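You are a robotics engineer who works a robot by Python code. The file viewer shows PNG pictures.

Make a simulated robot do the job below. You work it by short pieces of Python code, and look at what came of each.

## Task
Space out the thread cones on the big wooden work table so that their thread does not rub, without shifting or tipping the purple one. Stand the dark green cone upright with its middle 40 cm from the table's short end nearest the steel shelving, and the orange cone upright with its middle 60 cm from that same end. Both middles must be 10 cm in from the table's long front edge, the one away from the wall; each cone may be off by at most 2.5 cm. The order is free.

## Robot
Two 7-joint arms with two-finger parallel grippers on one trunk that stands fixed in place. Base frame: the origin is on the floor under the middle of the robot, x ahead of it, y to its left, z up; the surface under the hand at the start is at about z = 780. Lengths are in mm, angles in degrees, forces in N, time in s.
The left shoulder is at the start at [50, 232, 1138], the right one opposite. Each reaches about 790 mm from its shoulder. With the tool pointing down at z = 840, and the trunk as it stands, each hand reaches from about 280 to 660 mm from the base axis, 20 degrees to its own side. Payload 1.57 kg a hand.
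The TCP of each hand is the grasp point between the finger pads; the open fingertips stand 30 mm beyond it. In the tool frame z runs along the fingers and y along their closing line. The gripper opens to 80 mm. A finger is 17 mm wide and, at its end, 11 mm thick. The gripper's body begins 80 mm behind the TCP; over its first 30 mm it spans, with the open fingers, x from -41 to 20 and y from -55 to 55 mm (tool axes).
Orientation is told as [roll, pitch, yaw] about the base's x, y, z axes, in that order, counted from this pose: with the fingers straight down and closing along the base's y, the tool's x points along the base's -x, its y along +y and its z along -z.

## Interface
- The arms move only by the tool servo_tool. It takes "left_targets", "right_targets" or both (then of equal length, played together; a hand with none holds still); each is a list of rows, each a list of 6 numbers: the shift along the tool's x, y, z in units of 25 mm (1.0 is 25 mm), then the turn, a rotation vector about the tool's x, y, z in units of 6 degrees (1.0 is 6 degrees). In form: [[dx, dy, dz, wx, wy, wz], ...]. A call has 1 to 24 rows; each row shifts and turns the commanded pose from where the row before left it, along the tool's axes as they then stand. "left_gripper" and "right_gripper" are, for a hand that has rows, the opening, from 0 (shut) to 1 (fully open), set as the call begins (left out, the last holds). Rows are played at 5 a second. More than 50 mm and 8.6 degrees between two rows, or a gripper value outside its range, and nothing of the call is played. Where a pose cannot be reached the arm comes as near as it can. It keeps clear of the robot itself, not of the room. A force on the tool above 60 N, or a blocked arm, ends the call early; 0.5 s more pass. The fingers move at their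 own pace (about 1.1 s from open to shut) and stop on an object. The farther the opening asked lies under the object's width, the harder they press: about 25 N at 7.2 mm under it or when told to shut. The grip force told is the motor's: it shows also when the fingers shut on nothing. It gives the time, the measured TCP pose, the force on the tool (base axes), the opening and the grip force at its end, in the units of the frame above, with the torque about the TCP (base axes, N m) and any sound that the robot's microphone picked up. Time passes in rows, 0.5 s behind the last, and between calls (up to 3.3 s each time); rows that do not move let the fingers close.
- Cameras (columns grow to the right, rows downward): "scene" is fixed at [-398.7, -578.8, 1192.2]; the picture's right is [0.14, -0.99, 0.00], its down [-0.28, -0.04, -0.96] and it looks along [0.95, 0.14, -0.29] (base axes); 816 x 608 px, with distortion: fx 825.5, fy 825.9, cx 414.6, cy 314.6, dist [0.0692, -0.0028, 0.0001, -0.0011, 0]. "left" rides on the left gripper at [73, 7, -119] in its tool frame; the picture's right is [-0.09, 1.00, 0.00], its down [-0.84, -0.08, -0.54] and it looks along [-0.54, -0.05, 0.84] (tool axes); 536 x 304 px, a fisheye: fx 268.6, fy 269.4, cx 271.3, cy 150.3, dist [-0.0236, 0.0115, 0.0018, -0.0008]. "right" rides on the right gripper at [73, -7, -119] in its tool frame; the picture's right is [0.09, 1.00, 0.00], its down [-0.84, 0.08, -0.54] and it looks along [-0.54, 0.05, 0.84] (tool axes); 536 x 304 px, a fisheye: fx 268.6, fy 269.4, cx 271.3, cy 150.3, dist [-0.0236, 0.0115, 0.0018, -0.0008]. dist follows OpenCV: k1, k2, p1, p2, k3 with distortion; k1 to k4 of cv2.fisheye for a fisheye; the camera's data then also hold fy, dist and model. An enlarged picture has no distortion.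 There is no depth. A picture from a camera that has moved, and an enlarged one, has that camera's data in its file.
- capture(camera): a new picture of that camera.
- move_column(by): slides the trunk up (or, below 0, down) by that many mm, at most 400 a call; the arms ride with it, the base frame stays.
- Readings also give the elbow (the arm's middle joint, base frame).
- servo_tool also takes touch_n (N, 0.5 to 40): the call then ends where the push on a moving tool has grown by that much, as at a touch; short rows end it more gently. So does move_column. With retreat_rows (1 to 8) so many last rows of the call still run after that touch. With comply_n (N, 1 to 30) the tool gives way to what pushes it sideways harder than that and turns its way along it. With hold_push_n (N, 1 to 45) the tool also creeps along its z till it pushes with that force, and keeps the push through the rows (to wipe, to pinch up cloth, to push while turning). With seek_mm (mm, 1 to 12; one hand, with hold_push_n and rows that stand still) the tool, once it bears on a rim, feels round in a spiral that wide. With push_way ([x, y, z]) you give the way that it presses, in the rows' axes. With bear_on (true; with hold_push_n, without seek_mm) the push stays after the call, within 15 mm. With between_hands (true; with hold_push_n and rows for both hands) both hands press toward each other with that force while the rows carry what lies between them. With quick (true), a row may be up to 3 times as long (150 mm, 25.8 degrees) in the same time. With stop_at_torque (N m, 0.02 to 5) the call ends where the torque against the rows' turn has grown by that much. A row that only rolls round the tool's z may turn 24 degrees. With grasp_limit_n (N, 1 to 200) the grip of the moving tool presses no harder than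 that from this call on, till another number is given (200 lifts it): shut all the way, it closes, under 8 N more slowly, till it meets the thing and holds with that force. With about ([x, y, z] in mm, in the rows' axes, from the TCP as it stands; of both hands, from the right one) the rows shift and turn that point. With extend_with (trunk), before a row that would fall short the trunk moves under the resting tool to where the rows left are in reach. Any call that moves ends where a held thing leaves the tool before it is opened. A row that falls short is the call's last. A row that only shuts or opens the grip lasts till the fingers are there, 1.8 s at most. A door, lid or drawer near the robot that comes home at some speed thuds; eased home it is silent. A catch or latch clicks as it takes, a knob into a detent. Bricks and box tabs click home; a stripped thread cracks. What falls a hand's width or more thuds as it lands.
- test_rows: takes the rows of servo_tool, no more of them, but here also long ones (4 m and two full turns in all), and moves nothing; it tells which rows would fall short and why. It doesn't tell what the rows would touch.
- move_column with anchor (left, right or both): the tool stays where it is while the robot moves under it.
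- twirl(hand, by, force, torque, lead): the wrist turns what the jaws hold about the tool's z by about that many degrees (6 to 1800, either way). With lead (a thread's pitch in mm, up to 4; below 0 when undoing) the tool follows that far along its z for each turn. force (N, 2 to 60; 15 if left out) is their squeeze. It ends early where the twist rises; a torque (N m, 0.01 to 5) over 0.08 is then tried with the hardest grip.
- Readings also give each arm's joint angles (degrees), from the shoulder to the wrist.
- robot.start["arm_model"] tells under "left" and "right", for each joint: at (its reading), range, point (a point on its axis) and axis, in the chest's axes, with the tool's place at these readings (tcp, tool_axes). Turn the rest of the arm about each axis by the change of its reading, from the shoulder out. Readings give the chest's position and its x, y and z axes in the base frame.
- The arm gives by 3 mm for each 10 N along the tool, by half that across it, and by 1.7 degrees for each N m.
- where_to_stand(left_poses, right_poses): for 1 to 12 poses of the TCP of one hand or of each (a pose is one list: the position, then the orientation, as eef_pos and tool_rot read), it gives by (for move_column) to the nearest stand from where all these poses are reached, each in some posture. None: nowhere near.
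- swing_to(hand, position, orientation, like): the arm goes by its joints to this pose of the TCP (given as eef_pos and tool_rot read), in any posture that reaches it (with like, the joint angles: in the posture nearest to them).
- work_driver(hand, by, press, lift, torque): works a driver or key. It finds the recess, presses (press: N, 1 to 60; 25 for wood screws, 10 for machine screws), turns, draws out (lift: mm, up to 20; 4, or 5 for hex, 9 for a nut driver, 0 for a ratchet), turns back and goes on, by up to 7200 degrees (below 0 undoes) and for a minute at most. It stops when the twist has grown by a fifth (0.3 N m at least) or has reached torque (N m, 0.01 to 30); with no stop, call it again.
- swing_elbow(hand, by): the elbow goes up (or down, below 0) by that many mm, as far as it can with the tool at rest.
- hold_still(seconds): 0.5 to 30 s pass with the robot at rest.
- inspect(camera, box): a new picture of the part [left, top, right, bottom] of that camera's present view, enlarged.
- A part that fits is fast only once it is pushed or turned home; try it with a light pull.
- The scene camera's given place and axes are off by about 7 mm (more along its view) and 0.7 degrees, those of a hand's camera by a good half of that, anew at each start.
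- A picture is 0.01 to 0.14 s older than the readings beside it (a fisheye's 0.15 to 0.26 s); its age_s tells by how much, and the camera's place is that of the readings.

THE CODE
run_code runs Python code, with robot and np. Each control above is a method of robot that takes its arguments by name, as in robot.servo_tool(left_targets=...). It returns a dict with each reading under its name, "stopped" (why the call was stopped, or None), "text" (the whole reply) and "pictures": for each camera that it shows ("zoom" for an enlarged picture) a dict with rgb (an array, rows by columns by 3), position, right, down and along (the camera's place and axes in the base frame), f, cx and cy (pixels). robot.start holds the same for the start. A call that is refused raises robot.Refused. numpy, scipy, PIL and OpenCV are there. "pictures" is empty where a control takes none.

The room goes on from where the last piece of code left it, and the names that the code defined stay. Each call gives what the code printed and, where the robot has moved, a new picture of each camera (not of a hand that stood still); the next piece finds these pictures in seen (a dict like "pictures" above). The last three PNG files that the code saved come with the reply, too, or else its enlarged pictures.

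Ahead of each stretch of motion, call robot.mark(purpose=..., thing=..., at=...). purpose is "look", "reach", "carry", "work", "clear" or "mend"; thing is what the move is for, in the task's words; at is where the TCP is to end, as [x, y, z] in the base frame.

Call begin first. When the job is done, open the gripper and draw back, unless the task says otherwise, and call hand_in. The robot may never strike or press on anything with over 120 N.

Request:
begin()

```text
The code runs in /workdir/runs/start0.
clock: 0.0
left_eef_pos: [408.9, -44.0, 1111.5]
left_tool_rot: [0.0, 0.0, 0.2]
left_ft_force: [0.3, 0.8, 0.0]
left_wrist_torque: [0.02, -0.01, 0.01]
left_gripper_width: 80.0
left_grip_force: 0.0
left_joint angles: [106.2, 0.2, -74.8, 73.6, 102.0, -108.7, 77.6]
left_elbow: [329.5, 213.7, 1226.4]
right_eef_pos: [162.0, -569.7, 1019.4]
right_tool_rot: [0.1, -0.1, 0.0]
right_ft_force: [0.4, -0.3, 0.3]
right_wrist_torque: [0.01, -0.01, 0.01]
right_gripper_width: 80.1
right_grip_force: 0.1
right_joint angles: [95.7, 17.8, 74.2, 109.5, 80.0, 101.3, 50.9]
right_elbow: [318.6, -341.2, 1168.8]
trunk travel left (down, up): [-307.0, 136.0]
chest position: [-0.0, -0.4, 1137.7]
chest axes: [[1.0, 0.0, 0.0], [0.0, 1.0, 0.0], [0.0, 0.0, 1.0]]
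at 0 s; pictures: scene, right, left
```

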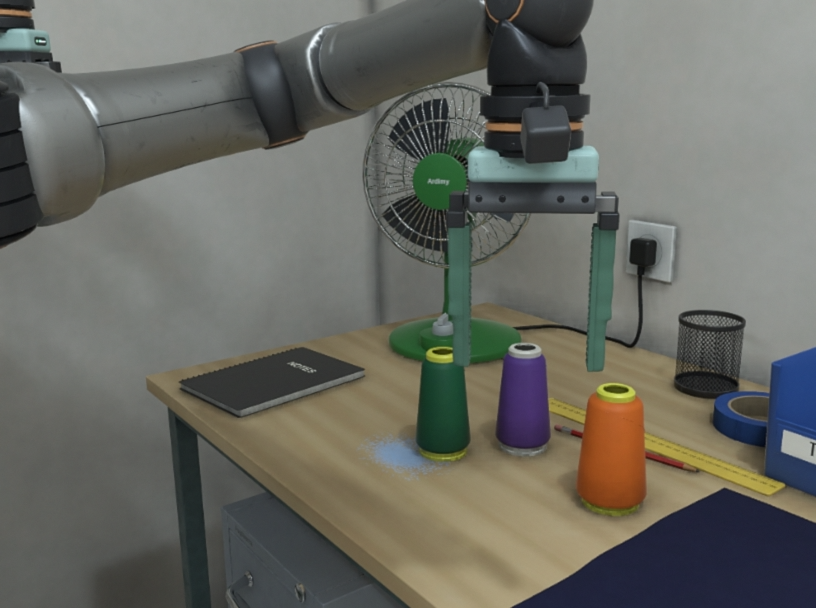

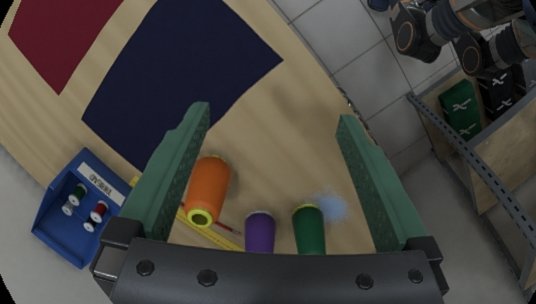

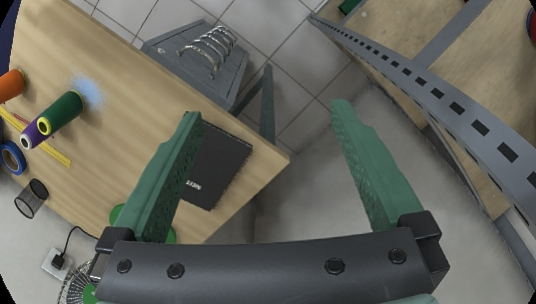

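```python
import numpy as np, cv2
from PIL import Image
s=robot.start
print(s.keys())
for k,p in s['pictures'].items():
    print(k,{a:(b if a!='rgb' else b.shape) for a,b in p.items()})
print(s['arm_model'])
for k,p in s['pictures'].items():
    im=Image.fromarray(np.array(p['rgb']).astype(np.uint8))
    f=2 if k=='scene' else 3
    im.resize((im.width*f,im.height*f),Image.LANCZOS).save(f'st_{k}.png')
```

```text
dict_keys(['stopped', 'text', 'clock', 'left_eef_pos', 'left_tool_rot', 'left_ft_force', 'left_wrist_torque', 'left_gripper_width', 'left_grip_force', 'left_joint angles', 'left_elbow', 'right_eef_pos', 'right_tool_rot', 'right_ft_force', 'right_wrist_torque', 'right_gripper_width', 'right_grip_force', 'right_joint angles', 'right_elbow', 'trunk travel left (down, up)', 'chest position', 'chest axes', 'pictures', 'arm_model'])
scene {'position': array([-398.7, -578.8, 1192.2]), 'right': array([ 0.1426, -0.9898,  0.    ]), 'down': array([-0.2827, -0.0407, -0.9583]), 'along': array([ 0.9485,  0.1367, -0.2856]), 'f': 825.5, 'cx': 414.6, 'cy': 314.6, 'fy': 825.9, 'dist': array([ 0.0692, -0.0028,  0.0001, -0.0011,  0.    ]), 'model': 'radial', 'age_s': 0.042, 'rgb': (608, 816, 3)}
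right {'position': array([  88.1, -576. , 1138.4]), 'right': array([-9.210e-02,  9.957e-01, -5.000e-04]), 'down': array([0.8359, 0.0776, 0.5434]), 'along': array([ 0.5411,  0.0497, -0.8395]), 'f': 268.6, 'cx': 271.3, 'cy': 150.3, 'fy': 269.4, 'dist': array([-0.0236,  0.0115,  0.0018, -0.0008]), 'model': 'fisheye', 'age_s': 0.191, 'rgb': (304, 536, 3)}
left {'position': array([ 334. ,  -36.7, 1230.4]), 'right': array([0.0905, 0.9958, 0.0011]), 'down': array([ 0.8377, -0.0769,  0.5407]), 'along': array([ 0.5387, -0.048 , -0.8411]), 'f': 268.6, 'cx': 271.3, 'cy': 150.3, 'fy': 269.4, 'dist': array([-0.0236,  0.0115,  0.0018, -0.0008]), 'model': 'fisheye', 'age_s': 0.198, 'rgb': (304, 536, 3)}
{'left': {'at': [106.22, 0.22, -74.8, 73.58, 102.01, -108.75, 77.59], 'range': [[-66.0, 170.0], [-23.0, 147.0], [-147.0, 147.0], [2.0, 144.0], [-164.0, 164.0], [-115.0, 115.0], [-172.0, 172.0]], 'point': [[50.0, 167.7, 0.0], [50.0, 232.1, 0.0], [134.8, 232.4, 24.7], [331.4, 213.9, 87.3], [368.9, 135.1, 120.5], [408.5, -44.0, 182.8], [408.5, -44.0, 127.8]], 'axis': [[0.0, -1.0, 0.0], [-0.2792, 0.0, 0.9602], [-0.9602, -0.0039, -0.2792], [0.2705, -0.2621, -0.9264], [-0.2046, 0.9246, -0.3214], [-0.9764, -0.2159, 0.0007], [0.0007, 0.0001, 1.0]], 'slides': [False, False, False, False, False, False, False], 'tcp': [408.4, -44.1, -27.2], 'tool_axes': [[-1.0, -0.0011, 0.0007], [-0.0011, 1.0, -0.0001], [-0.0007, -0.0001, -1.0]]}, 'right': {'at': [95.73, 17.82, 74.21, 109.5, 80.01, 101.28, 50.92], 'range': [[-66.0, 170.0], [-23.0, 147.0], [-147.0, 147.0], [2.0, 144.0], [-164.0, 164.0], [-115.0, 115.0], [-172.0, 172.0]], 'point': [[50.0, -167.7, 0.0], [50.0, -232.1, 0.0], [133.7, -259.1, 8.4], [322.6, -340.5, 32.8], [281.9, -421.8, 54.1], [162.2, -569.4, 92.0], [162.2, -569.4, 37.0]], 'axis': [[0.0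, -1.0, 0.0], [0.0999, 0.0, -0.995], [0.9473, -0.306, 0.0951], [0.0133, -0.259, -0.9658], [-0.618, -0.7615, 0.1957], [0.7765, -0.6301, 0.0001], [0.0, -0.0002, -1.0]], 'slides': [False, False, False, False, False, False, False], 'tcp': [162.2, -569.5, -118.0], 'tool_axes': [[-1.0, -0.0004, 0.0], [-0.0004, 1.0, -0.0002], [0.0, -0.0002, -1.0]]}}
at 0 s; pictures: st_scene.png, st_right.png, st_left.png
```

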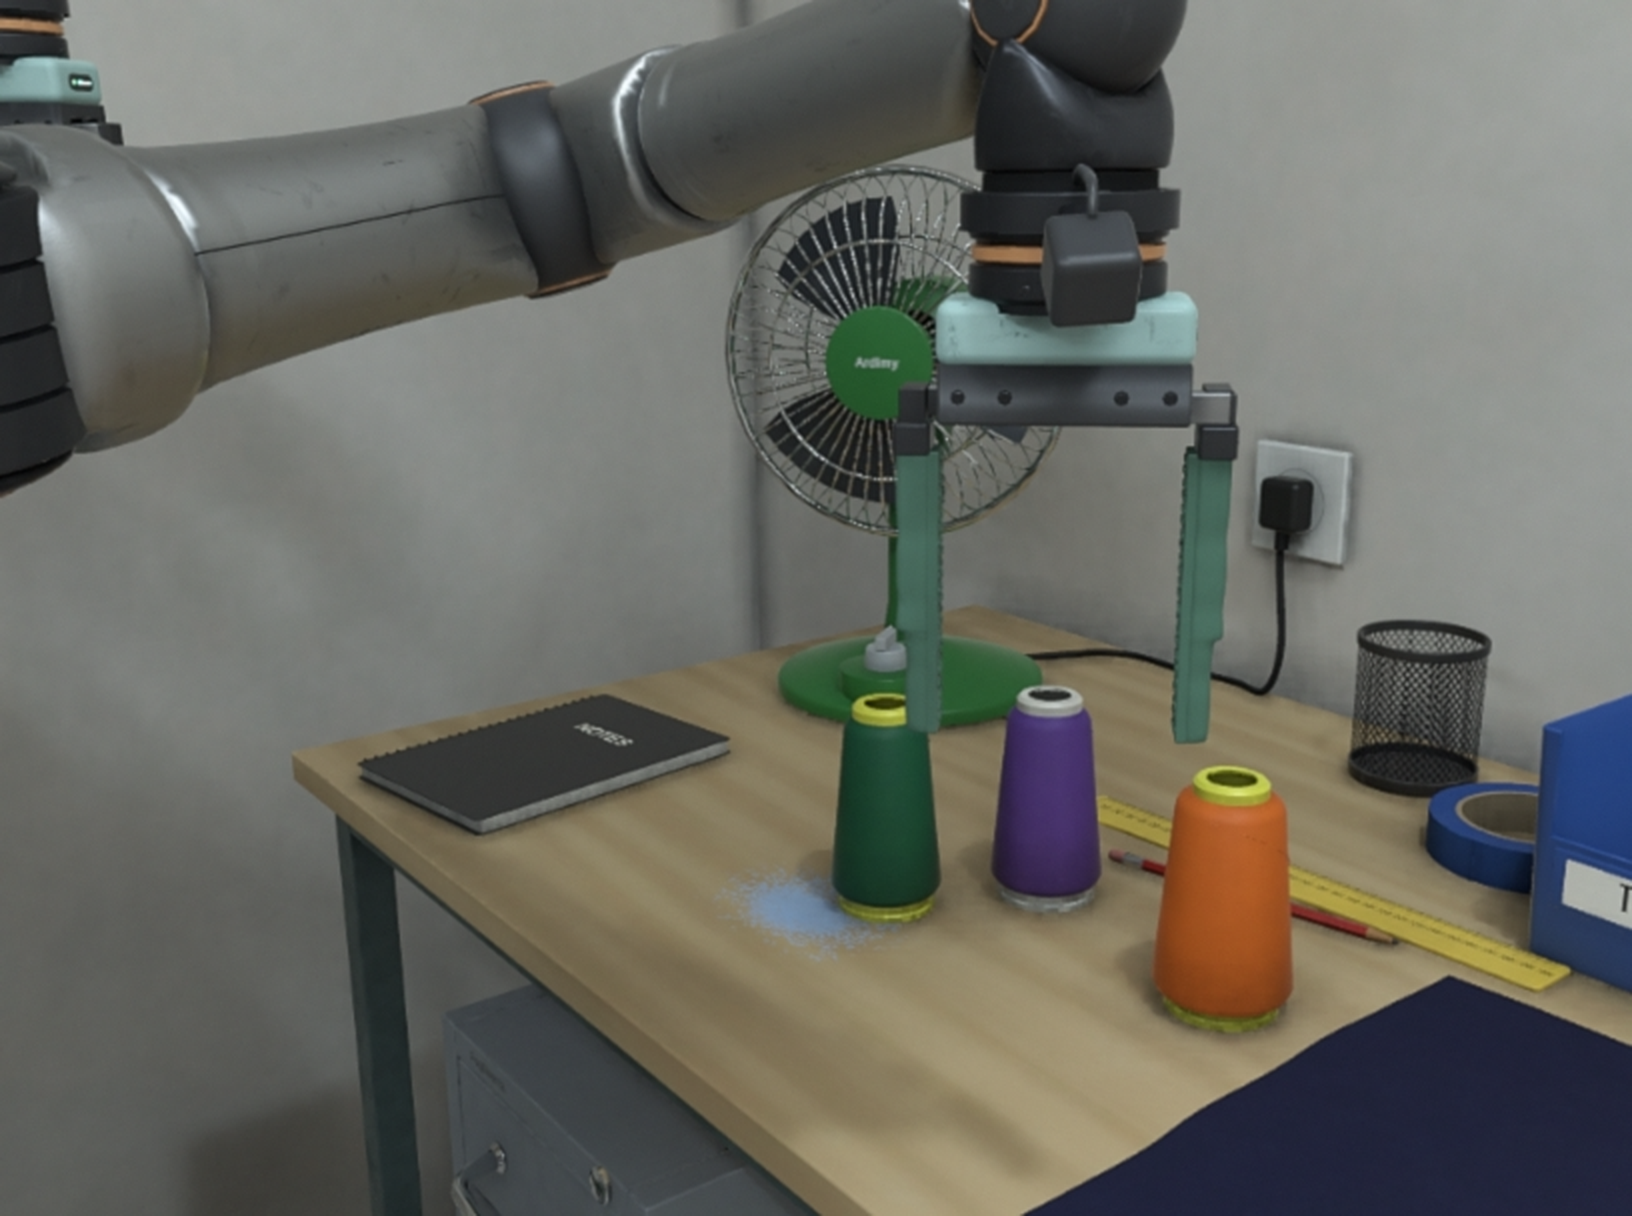

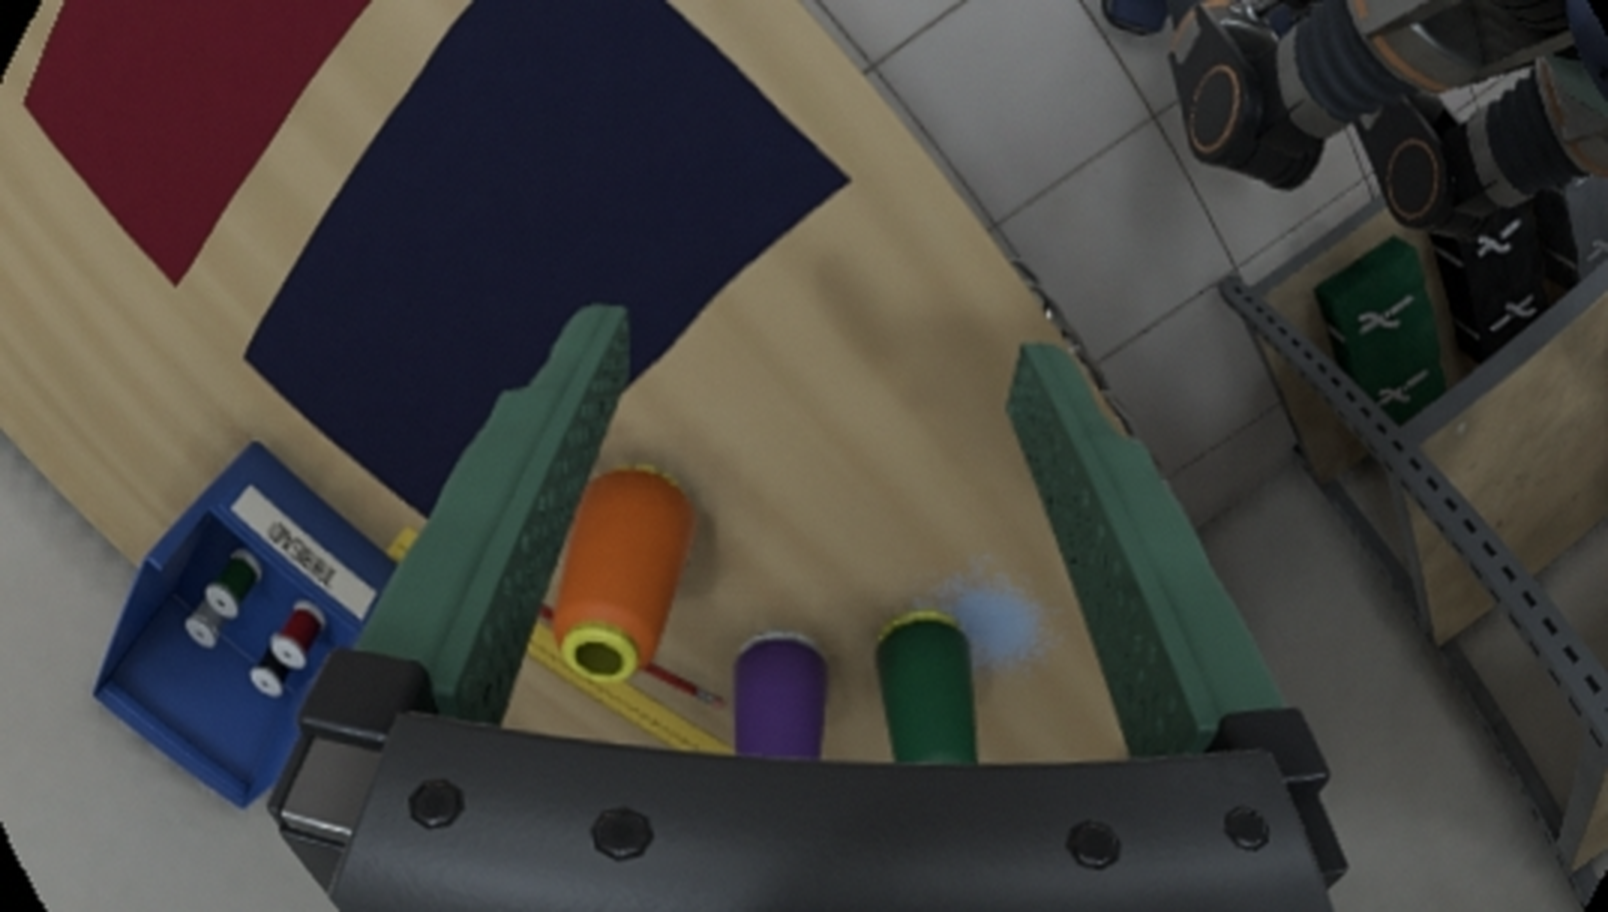

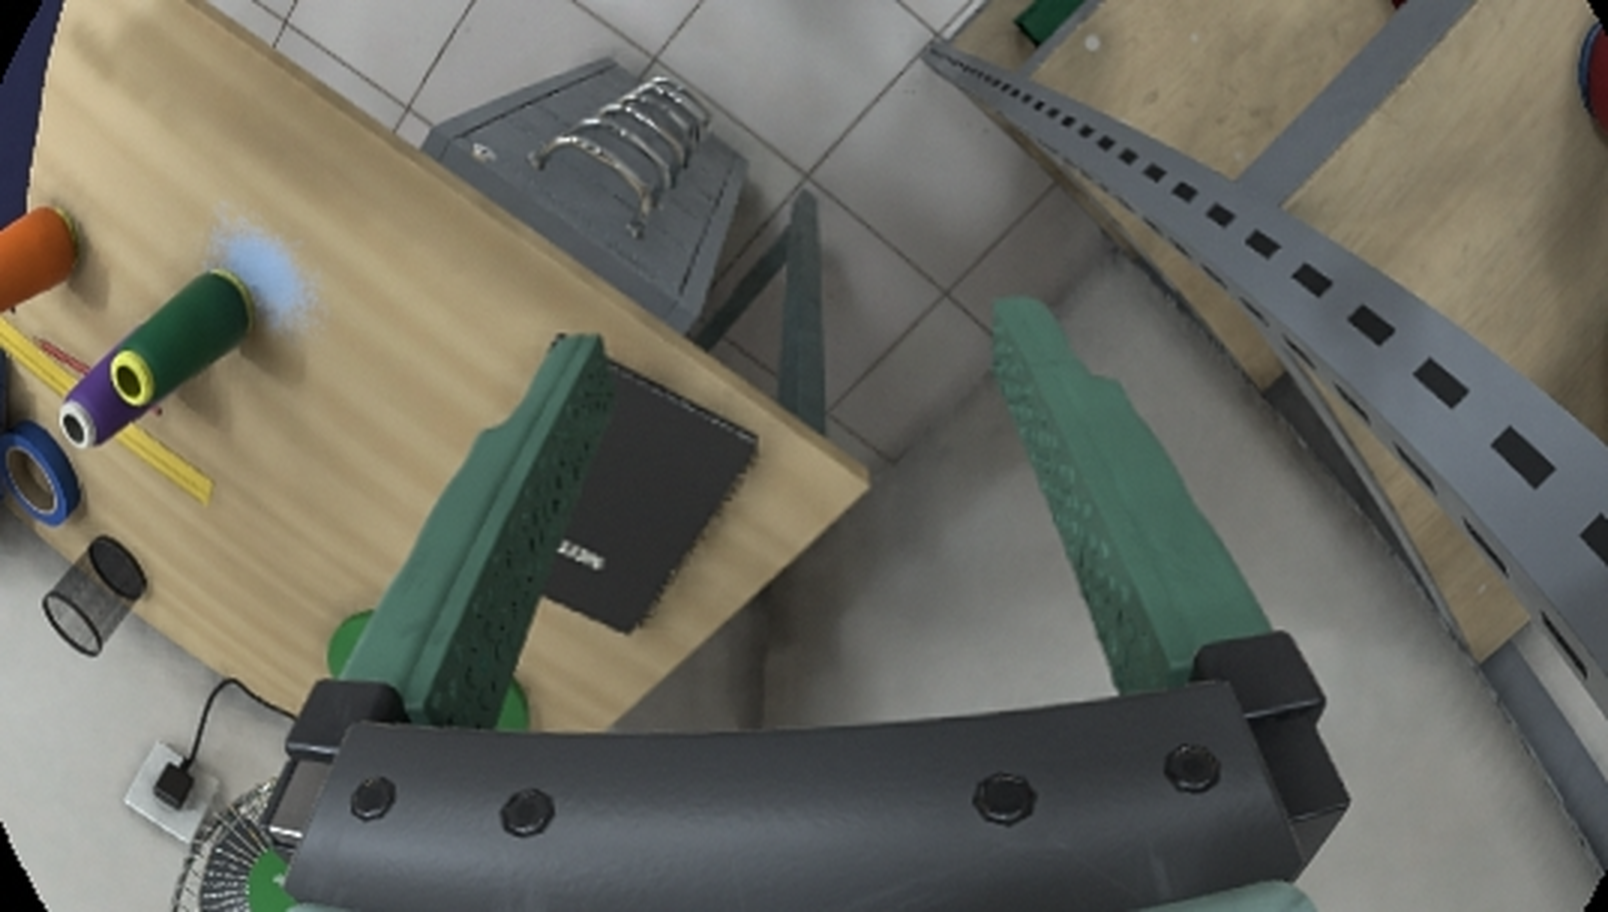

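```python
def ray(p,u,v):
    K=np.array([[p['f'],0,p['cx']],[0,p.get('fy',p['f']),p['cy']],[0,0,1.]])
    pt=np.array([[[u,v]]],float)
    m=p.get('model')
    if m=='fisheye':
        x,y=(u-p['cx'])/p['f'],(v-p['cy'])/p['fy']
        td=np.hypot(x,y); k=p['dist']; t=td
        for i in range(50):
            t=t-(t*(1+k[0]*t**2+k[1]*t**4+k[2]*t**6+k[3]*t**8)-td)/(1+3*k[0]*t**2+5*k[1]*t**4+7*k[2]*t**6+9*k[3]*t**8)
        d=np.array([x/td*np.sin(t),y/td*np.sin(t),np.cos(t)])
    elif m=='radial':
        x,y=cv2.undistortPoints(pt,K,np.array(p['dist']))[0,0]; d=np.array([x,y,1.])
    else:
        d=np.array([(u-p['cx'])/p['f'],(v-p['cy'])/p.get('fy',p['f']),1.])
    d=d[0]*np.array(p['right'])+d[1]*np.array(p['down'])+d[2]*np.array(p['along'])
    return np.array(p['position'],float),d/np.linalg.norm(d)
def proj(p,X):
    X=np.atleast_2d(np.array(X,float))-np.array(p['position'])
    c=np.stack([X@np.array(p['right']),X@np.array(p['down']),X@np.array(p['along'])],1)
    m=p.get('model')
    if m=='fisheye':
        r=np.hypot(c[:,0],c[:,1]); t=np.arctan2(r,c[:,2]); k=p['dist']
        td=t*(1+k[0]*t**2+k[1]*t**4+k[2]*t**6+k[3]*t**8)
        x=c[:,0]/r*td;y=c[:,1]/r*td
    else:
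        x=c[:,0]/c[:,2];y=c[:,1]/c[:,2]
        if m=='radial':
            k=p['dist'];r2=x*x+y*y;g=1+k[0]*r2+k[1]*r2**2+k[4]*r2**3
            x,y=x*g+2*k[2]*x*y+k[3]*(r2+2*x*x),y*g+k[2]*(r2+2*y*y)+2*k[3]*x*y
    return np.stack([x*p['f']+p['cx'],y*p.get('fy',p['f'])+p['cy']],1)
def onz(p,u,v,z):
    o,d=ray(p,u,v); return o+d*(z-o[2])/d[2]
def tri(rs):
    A=np.zeros((3,3));b=np.zeros(3)
    for o,d in rs:
        M=np.eye(3)-np.outer(d,d);A+=M;b+=M@o
    X=np.linalg.solve(A,b)
    return X,[round(float(np.linalg.norm(np.cross(X-o,d))),1) for o,d in rs]
def save(p,name,f=1):
    im=Image.fromarray(np.array(p['rgb']).astype(np.uint8))
    if f!=1: im=im.resize((im.width*f,im.height*f),Image.LANCZOS)
    im.save(name)
np.set_printoptions(precision=1,suppress=True)
S0,R0,L0=[s['pictures'][k] for k in('scene','right','left')]
def up(u,v,f): return ((u+.5)/f-.5,(v+.5)/f-.5)
print('corner',tri([ray(S0,*up(294,755,2)),ray(L0,*up(870,487,3))]))
print('green top',tri([ray(S0,*up(884,703,2)),ray(L0,*up(129,379,3))]))
print('purple top',tri([ray(S0,*up(1050,695,2)),ray(L0,*up(75,426,3))]))
print('orange top',tri([ray(S0,*up(1232,778,2)),ray(R0,*up(598,657,3))]))
print('note',tri([ray(S0,*up(360,765,2)),ray(L0,*up(757,440,3))]))
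print('ruler',tri([ray(S0,*up(1571,970,2)),ray(R0,*up(388,550,3))]))
print('blue spot',tri([ray(S0,*up(800,910,2)),ray(R0,*up(990,625,3)),ray(L0,*up(262,272,3))]))
Z={}
for n,(c,b) in {'s_corner':('scene',[130,320,390,514]),'s_cones':('scene',[400,325,670,526]),'l_corner':('left',[190,90,340,230])}.items():
    r=robot.inspect(camera=c,box=b); Z[n]=r['pictures']['zoom']; print({a:(b if a!='rgb' else b.shape) for a,b in Z[n].items()})
```

```text
corner (array([672. , -28. , 756.8]), [1.5, 1.5])
green top (array([ 457.2, -485. ,  892.5]), [1.3, 1.3])
purple top (array([ 482.4, -575.2,  892.7]), [1.6, 1.6])
orange top (array([ 371.6, -658.4,  891.5]), [6.9, 6.9])
note (array([ 615.7, -102.7,  773.8]), [2.8, 2.8])
ruler (array([ 437.5, -843.6,  766.6]), [8.1, 8.1])
blue spot (array([ 440.2, -435.9,  776.5]), [5.8, 5.7, 0.1])
{'position': array([-398.7, -578.8, 1192.2]), 'right': array([ 0.1, -1. ,  0. ]), 'down': array([-0.3, -0. , -1. ]), 'along': array([ 0.9,  0.1, -0.3]), 'f': 2588.2, 'cx': 888.3, 'cy': -16.8, 'age_s': 0.042, 'rgb': (606, 816, 3)}
{'position': array([-398.7, -578.8, 1192.2]), 'right': array([ 0.1, -1. ,  0. ]), 'down': array([-0.3, -0. , -1. ]), 'along': array([ 0.9,  0.1, -0.3]), 'f': 2499.9, 'cx': 45.5, 'cy': -31.5, 'age_s': 0.042, 'rgb': (606, 816, 3)}
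{'position': array([ 334. ,  -36.7, 1230.4]), 'right': array([0.1, 1. , 0. ]), 'down': array([ 0.8, -0.1,  0.5]), 'along': array([ 0.5, -0. , -0.8]), 'f': 902.2, 'cx': 291.7, 'cy': 231.5, 'age_s': 0.198, 'rgb': (536, 536, 3)}
at 0 s; pictures: 002_zoom.png, 003_zoom.png, 004_zoom.png
```

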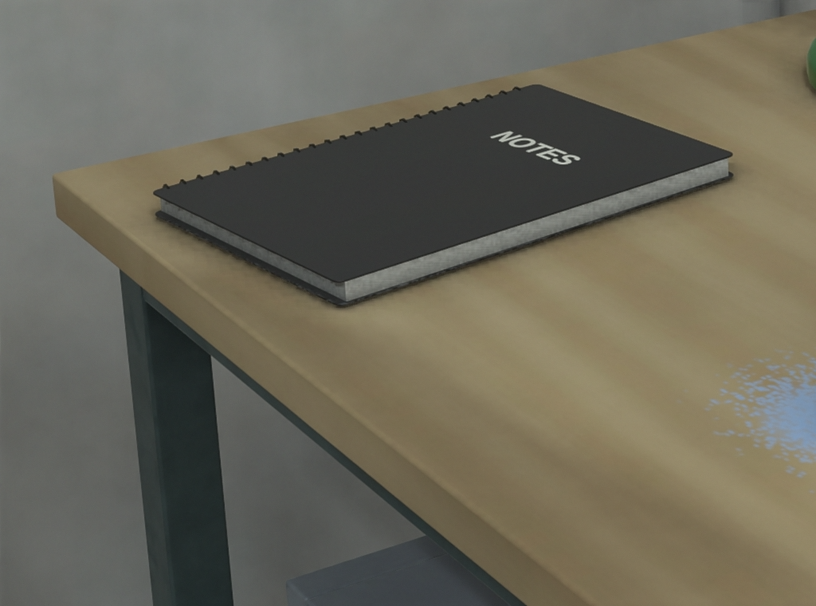

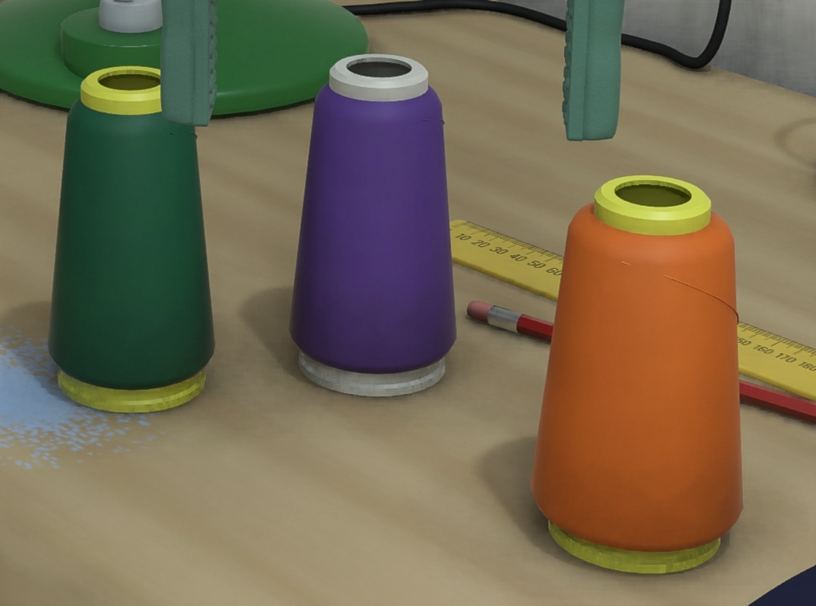

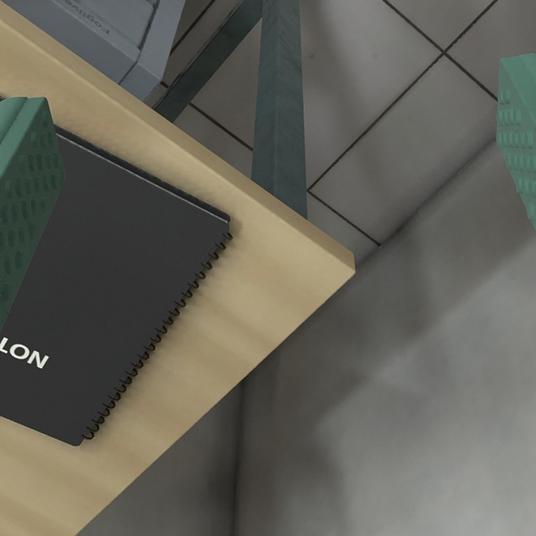

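```python
for n,(c,b) in {'l_cones':('left',[0,55,115,175]),'r_cones':('right',[170,140,360,260]),'l_edge':('left',[40,0,240,125])}.items():
    r=robot.inspect(camera=c,box=b); Z[n]=r['pictures']['zoom']; print({a:(np.round(b,4).tolist() if a!='rgb' else b.shape) for a,b in Z[n].items()})
```

```text
{'position': [334.0, -36.7, 1230.4], 'right': [0.0905, 0.9958, 0.0011], 'down': [0.8377, -0.0769, 0.5407], 'along': [0.5387, -0.048, -0.8411], 'f': 484.2, 'cx': 858.2, 'cy': 382.0, 'age_s': 0.198, 'rgb': (536, 536, 3)}
{'position': [88.1, -576.0, 1138.4], 'right': [-0.0921, 0.9957, -0.0005], 'down': [0.8359, 0.0776, 0.5434], 'along': [0.5411, 0.0497, -0.8395], 'f': 677.2, 'cx': 287.3, 'cy': 126.2, 'age_s': 0.191, 'rgb': (536, 536, 3)}
{'position': [334.0, -36.7, 1230.4], 'right': [0.0905, 0.9958, 0.0011], 'down': [0.8377, -0.0769, 0.5407], 'along': [0.5387, -0.048, -0.8411], 'f': 411.1, 'cx': 584.1, 'cy': 476.5, 'age_s': 0.198, 'rgb': (536, 536, 3)}
at 0 s; pictures: 005_zoom.png, 006_zoom.png, 007_zoom.png
```

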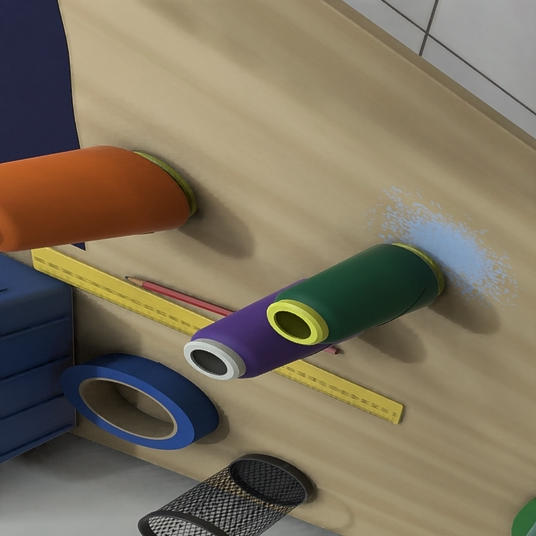

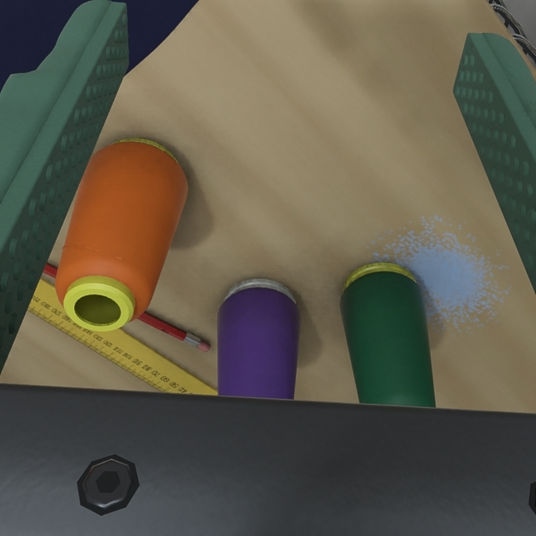

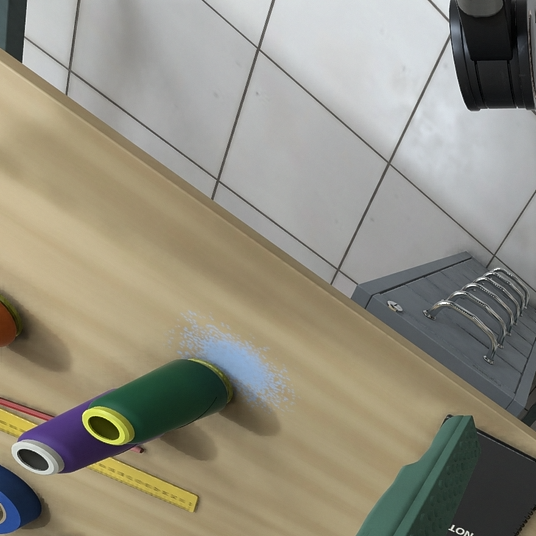

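```python
for n,(c,b) in {'s_ruler':('scene',[616,390,816,539]),'r_edge':('right',[240,0,400,150]),'s_grip':('scene',[400,170,680,380])}.items():
    r=robot.inspect(camera=c,box=b); Z[n]=r['pictures']['zoom']; print({a:(np.round(b,4).tolist() if a!='rgb' else b.shape) for a,b in Z[n].items()})
```

```text
{'position': [-398.7, -578.8, 1192.2], 'right': [0.1426, -0.9898, 0.0], 'down': [-0.2827, -0.0407, -0.9583], 'along': [0.9485, 0.1367, -0.2856], 'f': 3373.9, 'cx': -808.9, 'cy': -303.2, 'age_s': 0.042, 'rgb': (606, 816, 3)}
{'position': [88.1, -576.0, 1138.4], 'right': [-0.0921, 0.9957, -0.0005], 'down': [0.8359, 0.0776, 0.5434], 'along': [0.5411, 0.0497, -0.8395], 'f': 734.6, 'cx': 96.8, 'cy': 523.8, 'age_s': 0.191, 'rgb': (536, 536, 3)}
{'position': [-398.7, -578.8, 1192.2], 'right': [0.1426, -0.9898, 0.0], 'down': [-0.2827, -0.0407, -0.9583], 'along': [0.9485, 0.1367, -0.2856], 'f': 2385.1, 'cx': 47.8, 'cy': 416.7, 'age_s': 0.042, 'rgb': (606, 816, 3)}
at 0 s; pictures: 008_zoom.png, 009_zoom.png, 010_zoom.png
```

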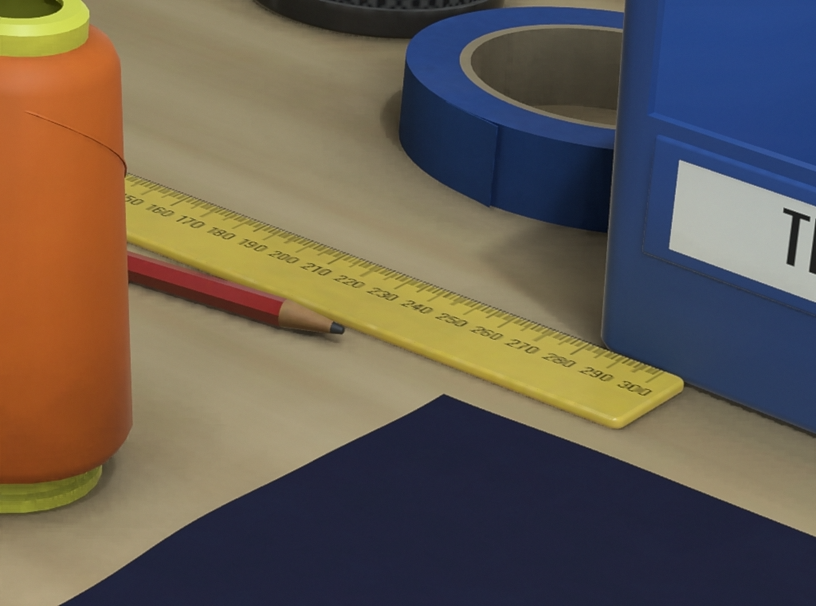

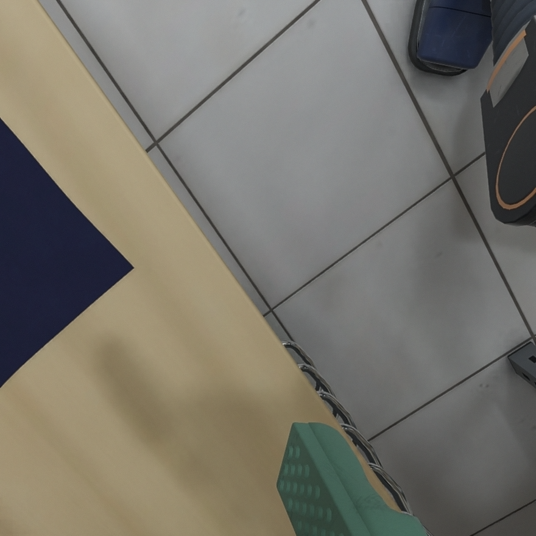

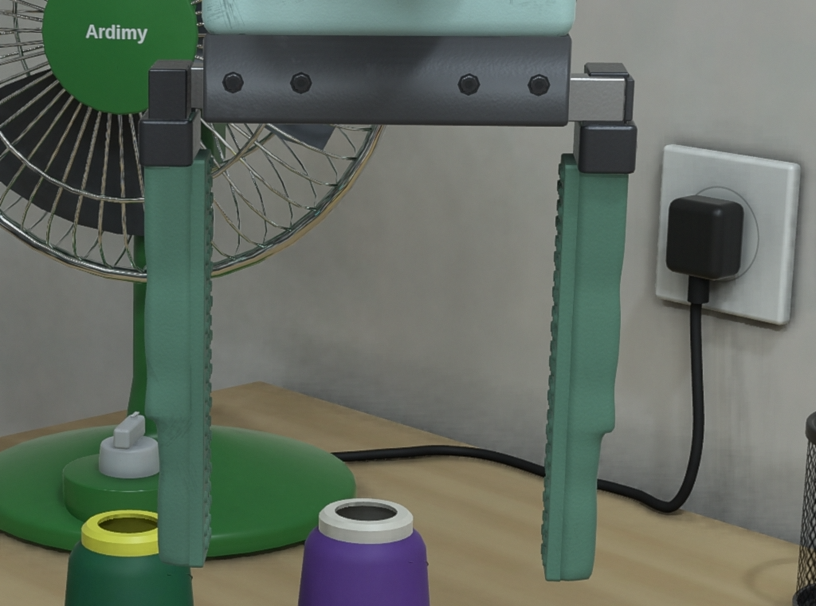

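```python
for n,(c,b) in {'s_edge':('scene',[260,400,540,608]),'s_far':('scene',[340,270,560,434]),'r_ruler':('right',[70,100,190,220])}.items():
    r=robot.inspect(camera=c,box=b); Z[n]=r['pictures']['zoom']; print({a:(np.round(b,4).tolist() if a!='rgb' else b.shape) for a,b in Z[n].items()})
```

```text
{'position': [-398.7, -578.8, 1192.2], 'right': [0.1426, -0.9898, 0.0], 'down': [-0.2827, -0.0407, -0.9583], 'along': [0.9485, 0.1367, -0.2856], 'f': 2412.9, 'cx': 450.1, 'cy': -246.5, 'age_s': 0.042, 'rgb': (606, 816, 3)}
{'position': [-398.7, -578.8, 1192.2], 'right': [0.1426, -0.9898, 0.0], 'down': [-0.2827, -0.0407, -0.9583], 'along': [0.9485, 0.1367, -0.2856], 'f': 3053.6, 'cx': 277.3, 'cy': 164.8, 'age_s': 0.042, 'rgb': (606, 816, 3)}
{'position': [88.1, -576.0, 1138.4], 'right': [-0.0921, 0.9957, -0.0005], 'down': [0.8359, 0.0776, 0.5434], 'along': [0.5411, 0.0497, -0.8395], 'f': 809.8, 'cx': 789.6, 'cy': 228.3, 'age_s': 0.191, 'rgb': (536, 536, 3)}
at 0 s; pictures: 011_zoom.png, 012_zoom.png, 013_zoom.png
```

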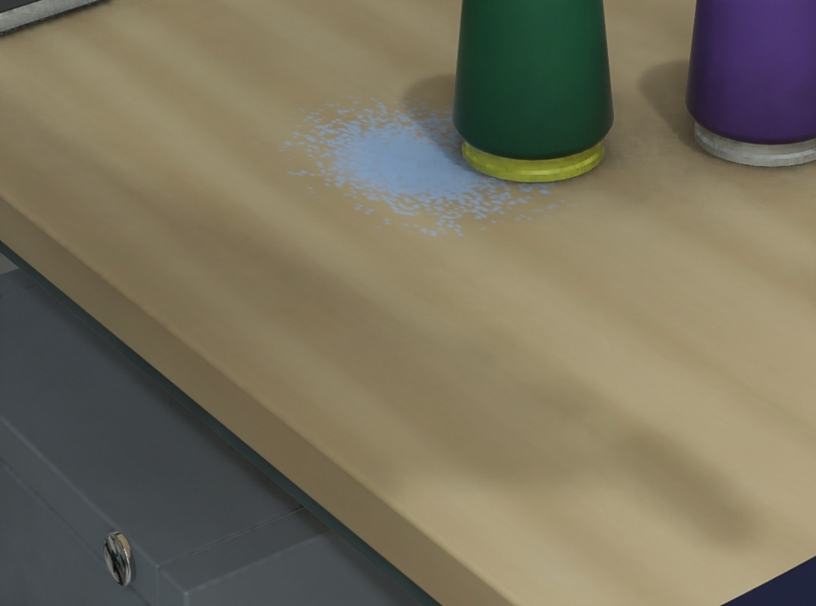

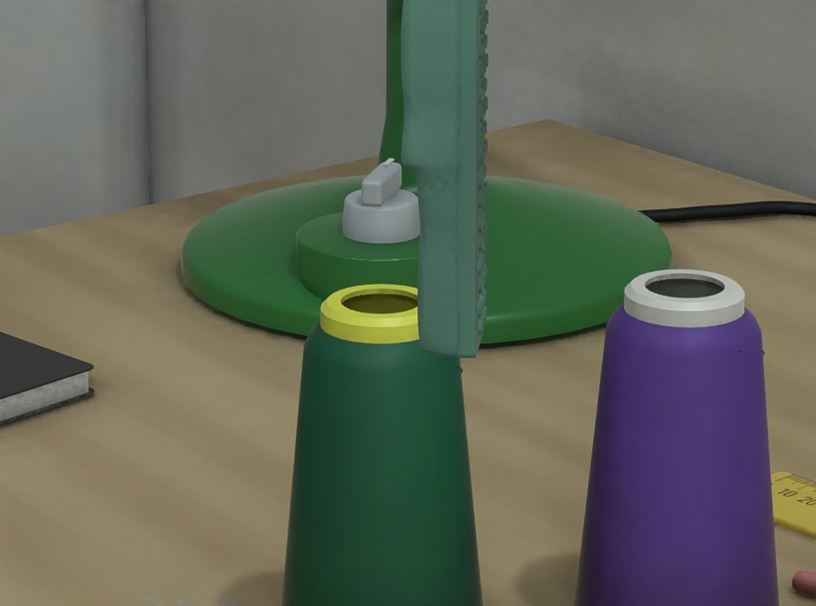

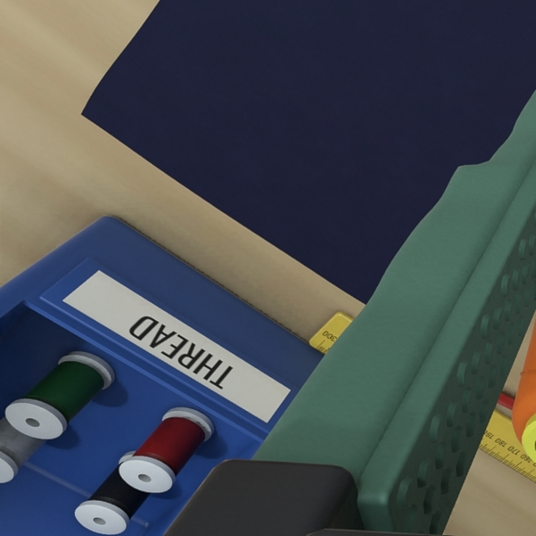

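```python
from scipy.optimize import least_squares
from scipy.spatial.transform import Rotation as Rot
for n,pts in {'r_edge':[(272,309),(453,176),(157,143)],'l_edge':[(218,180),(259,48),(390,163),(69,68),(337,269)],'l_corner':[(309,191),(443,53)]}.items():
    for u in pts: print(n,u,onz(Z[n],*u,0))
print(proj(Z['s_grip'],[[153.5,-529.7,989.4],[153.5,-609.7,989.4],[170.5,-529.7,989.4],[170.5,-609.7,989.4]]))
obs={
'corner':[('s_corner',52.5,176.5),('l_corner',355.5,272)],
'nb1':[('s_corner',152,192),('l_corner',231,224)],
'nb2':[('s_corner',535,83.5),('l_corner',79,447)],
'gtop':[('s_cones',131,78),('l_cones',293,323)],
'ptop':[('s_cones',380,67),('l_cones',209,360)],
'otop':[('s_cones',653,192),('r_cones',97,309)],
'eraser':[('s_cones',470,309),('l_cones',339,351),('r_cones',209,347)],
'ptip':[('s_ruler',344,329),('l_cones',125,276)],
'ru0':[('s_cones',455,219.5),('l_cones',400,424)],
'ru1':[('s_ruler',619,424),('r_ruler',339,312)],
'ru2':[('s_ruler',686,380),('r_ruler',308,343),('l_cones',33,267)],
'lab1':[('s_ruler',679,160),('r_ruler',267,422)],
'lab2':[('s_ruler',669,248),('r_ruler',291,390)],
}
X0={}
for k,o in obs.items():
    X0[k],e=tri([ray(Z[n],u,v) for n,u,v in o]); print(k,X0[k],e)
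```

```text
r_edge (272, 309) [ 401.3 -274.5    0. ]
r_edge (453, 176) [192.6 -61.5  -0. ]
r_edge (157, 143) [ 189.9 -483.5    0. ]
l_edge (218, 180) [ 188.1 -914.9    0. ]
l_edge (259, 48) [ -21.4 -697.9    0. ]
l_edge (390, 163) [ 193.8 -487.6    0. ]
l_edge (69, 68) [  -29. -1124.     0.]
l_edge (337, 269) [ 401.9 -707.5    0. ]
l_corner (309, 191) [1049.   -72.9    0. ]
l_corner (443, 53) [837.8 137.5   0. ]
[[170.  563.6]
 [499.4 579.8]
 [176.3 540.7]
 [496.8 556.1]]
corner [672.4 -26.6 757.4] [1.2, 1.2]
nb1 [619.2 -99.8 773.7] [1.7, 1.7]
nb2 [ 792.6 -228.8  774.2] [0.9, 0.9]
gtop [ 458.1 -485.9  892.5] [1.6, 1.6]
ptop [ 482.4 -575.8  893.1] [1.3, 1.3]
otop [ 374.6 -658.6  890.3] [7.3, 7.3]
eraser [ 533.5 -607.   779. ] [8.8, 1.0, 9.3]
ptip [ 437.5 -763.3  778.6] [1.7, 1.7]
ru0 [ 636.9 -611.   772.8] [0.4, 0.4]
ru1 [ 416.3 -822.4  764.5] [8.0, 8.0]
ru2 [ 422.4 -836.8  779.2] [8.5, 10.1, 2.6]
lab1 [ 448.6 -839.7  824. ] [7.0, 7.0]
lab2 [ 448.3 -839.6  799.2] [7.4, 7.4]
at 0 s; pictures: none, as the robot has not moved
```

```python
def adj(p,c):
    q=dict(p); R=Rot.from_rotvec(np.radians(c[3:])).as_matrix()
    q['position']=np.array(p['position'])+c[:3]
    for a in('right','down','along'): q[a]=R@np.array(p[a])
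    return q
keys=list(obs)
front=[('s_edge',0,194),('s_edge',512,605),('s_corner',600,605),('l_corner',0,27),('l_edge',0,59),('l_edge',440,392)]
short=[('s_corner',815,10),('l_corner',76,535),('s_far',0,236),('s_far',548,120)]
frontlow=[('r_edge',38,0),('r_edge',263,316),('l_edge',0,47),('l_edge',351,299),('l_corner',0,1),('l_corner',354,255),('s_edge',0,240),('s_edge',440,605),('s_corner',56,216)]
tiles=[('r_edge',272,309,1,0),('r_edge',453,176,1,-1),('r_edge',157,143,0,0),('l_edge',218,180,-1,1),('l_edge',259,48,-1,0),('l_edge',390,163,0,0),('l_edge',69,68,-2,1),('l_edge',337,269,0,1),('l_corner',309,191,3,1),('l_corner',443,53,3,0)]
def unpack(x):
    C={'s':x[0:6],'l':x[6:12],'r':x[12:18]}
    return C,x[18],x[19],x[20:24],dict(zip(keys,x[24:].reshape(-1,3)))
def res(x,pr=False):
    C,th,thk,T,P=unpack(x); r=[]
    A={n:adj(Z[n],C[n[0]]) for n in Z}
    for k,sg in(('s',1),('l',.55),('r',.55)):
        r+=list(C[k][:3]/(5*sg))+list(C[k][3:]/(.5*sg))
    for k in keys:
        for n,u,v in obs[k]:
            e=(proj(A[n],P[k])[0]-[u,v]); r+=list(e/(2 if n[0]=='s' else 1.2))
            if pr: print(k,n,e)
    e=proj(A['s_grip'],[[153.5,-529.7,989.4],[153.5,-609.7,989.4]])-[[204,567],[544,580]]; r+=list(e.ravel()/7)
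    if pr: print('grip',e)
    c=P['corner']; zt=c[2]; a=np.array([np.cos(th),np.sin(th),0]); b=np.array([-a[1],a[0],0])
    for L,dr,z in((front,b,zt),(short,a,zt),(frontlow,b,zt-thk)):
        for n,u,v in L:
            zz=zt if n=='r_edge' else z
            e=(onz(A[n],u,v,zz)-c)@dr; r.append(e/2)
            if pr: print('edge',n,round(e,1))
    for k,dz in(('ru0',2),('ru1',2),('ru2',2),('eraser',3.6),('ptip',3.6)): r.append((P[k][2]-zt-dz)/1)
    r.append(P['nb1'][2]-P['nb2'][2])
    for n,u,v,i,j in tiles:
        X=np.array([T[0],T[1],0])+T[3]*(i*np.array([np.cos(T[2]),np.sin(T[2]),0])+j*np.array([np.sin(T[2]),-np.cos(T[2]),0]))
        e=proj(A[n],X)[0]-[u,v]; r+=list(e/1.2)
        if pr: print('tile',n,e)
    return np.array(r)
x0=np.r_[np.zeros(18),np.radians(225),25,190,-485,np.radians(45),300,np.concatenate([X0[k] for k in keys])]
sol=least_squares(res,x0,loss='soft_l1',x_scale='jac')
res(sol.x,True)
C,th,thk,T,P=unpack(sol.x)
np.set_printoptions(precision=2,suppress=True)
print(C,np.degrees(th),thk,T,np.degrees(T[2]));print(P)
cor=P['corner'];ax=np.array([np.cos(th),np.sin(th),0]);bx=np.array([-ax[1],ax[0],0])
for k in('gtop','ptop','otop'): print(k,(P[k]-cor)@ax,(P[k]-cor)@bx)
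print('rcam',(R0['position']-cor)@bx,'ruler',np.linalg.norm(P['ru0']-P['ru2']))
print(cor+400*ax+100*bx,cor+600*ax+100*bx)
```

```text
corner s_corner [ 0.5 -2.4]
corner l_corner [-0.   0.4]
nb1 s_corner [-1.1  0.5]
nb1 l_corner [-0.4  0.4]
nb2 s_corner [ 0.5 -0.3]
nb2 l_corner [ 0.2 -0.2]
gtop s_cones [-0.9  1.5]
gtop l_cones [-0.6  1.1]
ptop s_cones [-0.6  1.2]
ptop l_cones [-0.4  0.8]
otop s_cones [-0.  0.]
otop r_cones [-0.  0.]
eraser s_cones [0.2 0.1]
eraser l_cones [-0.3 -0. ]
eraser r_cones [0.3 0.3]
ptip s_ruler [0.2 0.2]
ptip l_cones [ 0.3 -0.1]
ru0 s_cones [-0.   0.3]
ru0 l_cones [-0.   0.1]
ru1 s_ruler [-0.5 -0.2]
ru1 r_ruler [-0.4 -0.1]
ru2 s_ruler [ 0.2 -0.1]
ru2 r_ruler [-0.  -0.3]
ru2 l_cones [ 0.5 -0. ]
lab1 s_ruler [ 0.2 -0.2]
lab1 r_ruler [ 0.2 -0.1]
lab2 s_ruler [-0.  0.]
lab2 r_ruler [-0.  0.]
grip [[ 3.4 -0.3]
 [-1.2 -0.7]]
edge s_edge -0.7
edge s_edge -1.8
edge s_corner 0.9
edge l_corner 3.5
edge l_edge -0.3
edge l_edge 20.8
edge s_corner 0.2
edge l_corner -1.4
edge s_far -1.8
edge s_far 1.1
edge r_edge -0.4
edge r_edge -0.2
edge l_edge 0.8
edge l_edge 0.4
edge l_corner 0.9
edge l_corner 0.6
edge s_edge -0.4
edge s_edge -0.5
edge s_corner -0.5
tile r_edge [0.1 1. ]
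tile r_edge [ 0.5 -0.1]
tile r_edge [-0.6 -0.2]
tile l_edge [ 0.  -0.5]
tile l_edge [-0.1 -0.3]
tile l_edge [-0.5 -0.2]
tile l_edge [0.2 0.5]
tile l_edge [1.2 0.2]
tile l_corner [-2.2 -0.3]
tile l_corner [0.8 0. ]
{'s': array([ 4.95,  2.76, -9.07,  0.86, -0.65,  0.42]), 'l': array([ 0.38, -0.62,  2.04,  0.29,  0.2 ,  0.22]), 'r': array([-1.1 , -1.47,  0.58,  0.12, -0.1 , -0.19])} 224.8658675921297 20.639656664613252 [ 191.07 -483.84    0.78  300.01] 44.426943999877516
{'corner': array([655.24, -23.39, 779.67]), 'nb1': array([606.36, -93.8 , 791.82]), 'nb2': array([ 774.53, -218.48,  791.9 ]), 'gtop': array([ 456.25, -474.15,  898.66]), 'ptop': array([ 480.51, -562.67,  898.24]), 'otop': array([ 362.25, -650.54,  898.97]), 'eraser': array([ 532.09, -599.63,  782.91]), 'ptip': array([ 436.33, -746.5 ,  783.78]), 'ru0': array([ 630.34, -594.3 ,  781.76]), 'ru1': array([ 396.88, -804.78,  781.39]), 'ru2': array([ 420.79, -826.58,  782.42]), 'lab1': array([ 423.67, -819.74,  840.54]), 'lab2': array([ 424.55, -820.  ,  816.37])}
gtop 459.03267170214485 179.09951995191363
ptop 504.28184801265843 258.954877235725
otop 650.0889651200569 237.80805570635795
rcam -8.42198041969906 ruler 312.82858377522456
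[ 442.28 -376.44  779.67] [ 300.53 -517.53  779.67]
at 0 s; pictures: none, as the robot has not moved
```

```python
front=front[:-1]
sol=least_squares(res,sol.x,loss='soft_l1',x_scale='jac')
C,th,thk,T,P=unpack(sol.x)
cor=P['corner'];ax=np.array([np.cos(th),np.sin(th),0]);bx=np.array([-ax[1],ax[0],0]);zt=cor[2]
TG=cor+400*ax+100*bx;TO=cor+600*ax+100*bx
print(cor,np.degrees(th),TG,TO,P['gtop'],P['otop'],P['ptop'])
A=adj(Z['s_cones'],C['s'])
def sil(p,u,v,c):
    o,d=ray(p,u,v); t=((c-o)[:2]@d[:2])/(d[:2]@d[:2]); X=o+t*d
    return round(float(np.linalg.norm((X-c)[:2])),1),round(float(X[2]-zt),1)
for k,L in {'otop':[(532,490),(743,505),(568,232),(736,240),(595,205),(711,210)],'gtop':[(49,345),(214,345),(67,118)],'ptop':[(290,330),(456,332),(316,102),(442,104)]}.items():
    print(k,[sil(A,u,v,P[k]) for u,v in L])
Sa=adj(S0,C['s'])
print('fan base',onz(Sa,455,342,zt+5))
im=cv2.resize(np.array(S0['rgb']).astype(np.uint8),None,fx=2,fy=2,interpolation=cv2.INTER_CUBIC)
def circ(c,r): t=np.linspace(0,2*np.pi,60); return np.array(c)+r*np.stack([np.cos(t),np.sin(t),0*t],1)
def draw(im,p,X,col,f): cv2.polylines(im,[np.round((proj(p,X)+.5)*f-.5).astype(np.int32)],False,col,1,cv2.LINE_AA)
draw(im,Sa,circ(TG,28),(0,255,0),2);draw(im,Sa,circ(TO,28),(255,80,0),2)
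draw(im,Sa,[cor+t*ax for t in range(0,800,20)],(255,0,0),2);draw(im,Sa,[cor+t*bx for t in range(0,620,20)],(255,0,0),2)
for k in('gtop','ptop','otop'): draw(im,Sa,circ([*P[k][:2],zt],28),(255,255,255),2)
Image.fromarray(im).save('plan.png')
R00=np.diag([-1.,1,-1])
def Rm(rpy): return Rot.from_euler('xyz',rpy,degrees=True).as_matrix()@R00
def rows_for(p0,rpy0,poses):
    p=np.array(p0,float);R=Rm(rpy0);out=[]
    for q,r in poses:
        Rn=Rm(r); out.append([*(R.T@(np.array(q)-p)/25),*(np.degrees(Rot.from_matrix(R.T@Rn).as_rotvec())/6)]); p=np.array(q,float);R=Rn
    return [[float(a) for a in r] for r in out]
from math import comb
def bez(ctrl,rpy0,rpy1,n):
    ctrl=np.array(ctrl,float);m=len(ctrl)-1;t=np.linspace(0,1,400)
    B=sum(comb(m,i)*(t**i*(1-t)**(m-i))[:,None]*ctrl[i] for i in range(m+1))
    return along(B,rpy0,rpy1,n)
def along(B,rpy0,rpy1,n):
    L=np.r_[0,np.cumsum(np.linalg.norm(np.diff(B,axis=0),axis=1))];out=[]
    for i in range(1,n+1):
        u=(1-np.cos(np.pi*i/n))/2
        out.append((np.array([np.interp(u*L[-1],L,B[:,j]) for j in range(3)]),np.array(rpy0)+(np.array(rpy1)-np.array(rpy0))*u))
    return out
Y=[0,0,-45]
O=P['otop'];G=P['gtop']
pl=[([*O[:2],960],Y),([*O[:2],872],Y),([*TO[:2],900],Y),([*TO[:2],872],Y),([*TO[:2],960],Y),([*G[:2],960],Y),([*G[:2],872],Y),([*TG[:2],872],Y),([*TG[:2],1000],Y)]
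print(robot.test_rows(right_targets=rows_for(s['right_eef_pos'],s['right_tool_rot'],pl))['text'])
```

```text
[655.21 -23.2  779.48] 224.8710816950727 [ 442.28 -376.28  779.48] [ 300.54 -517.38  779.48] [ 456.38 -474.11  898.58] [ 362.36 -650.58  898.88] [ 480.69 -562.67  898.13]
otop [(33.2, 12.8), (33.6, 15.3), (25.5, 104.1), (26.0, 105.9), (17.6, 113.8), (17.9, 115.0)]
gtop [(30.6, 15.6), (30.6, 15.7), (23.0, 104.7)]
ptop [(31.1, 14.2), (30.7, 16.3), (22.8, 105.1), (22.9, 105.8)]
fan base [ 845.43 -447.31  784.48]
every row is in reach
at 0 s; pictures: scene, plan.png
```

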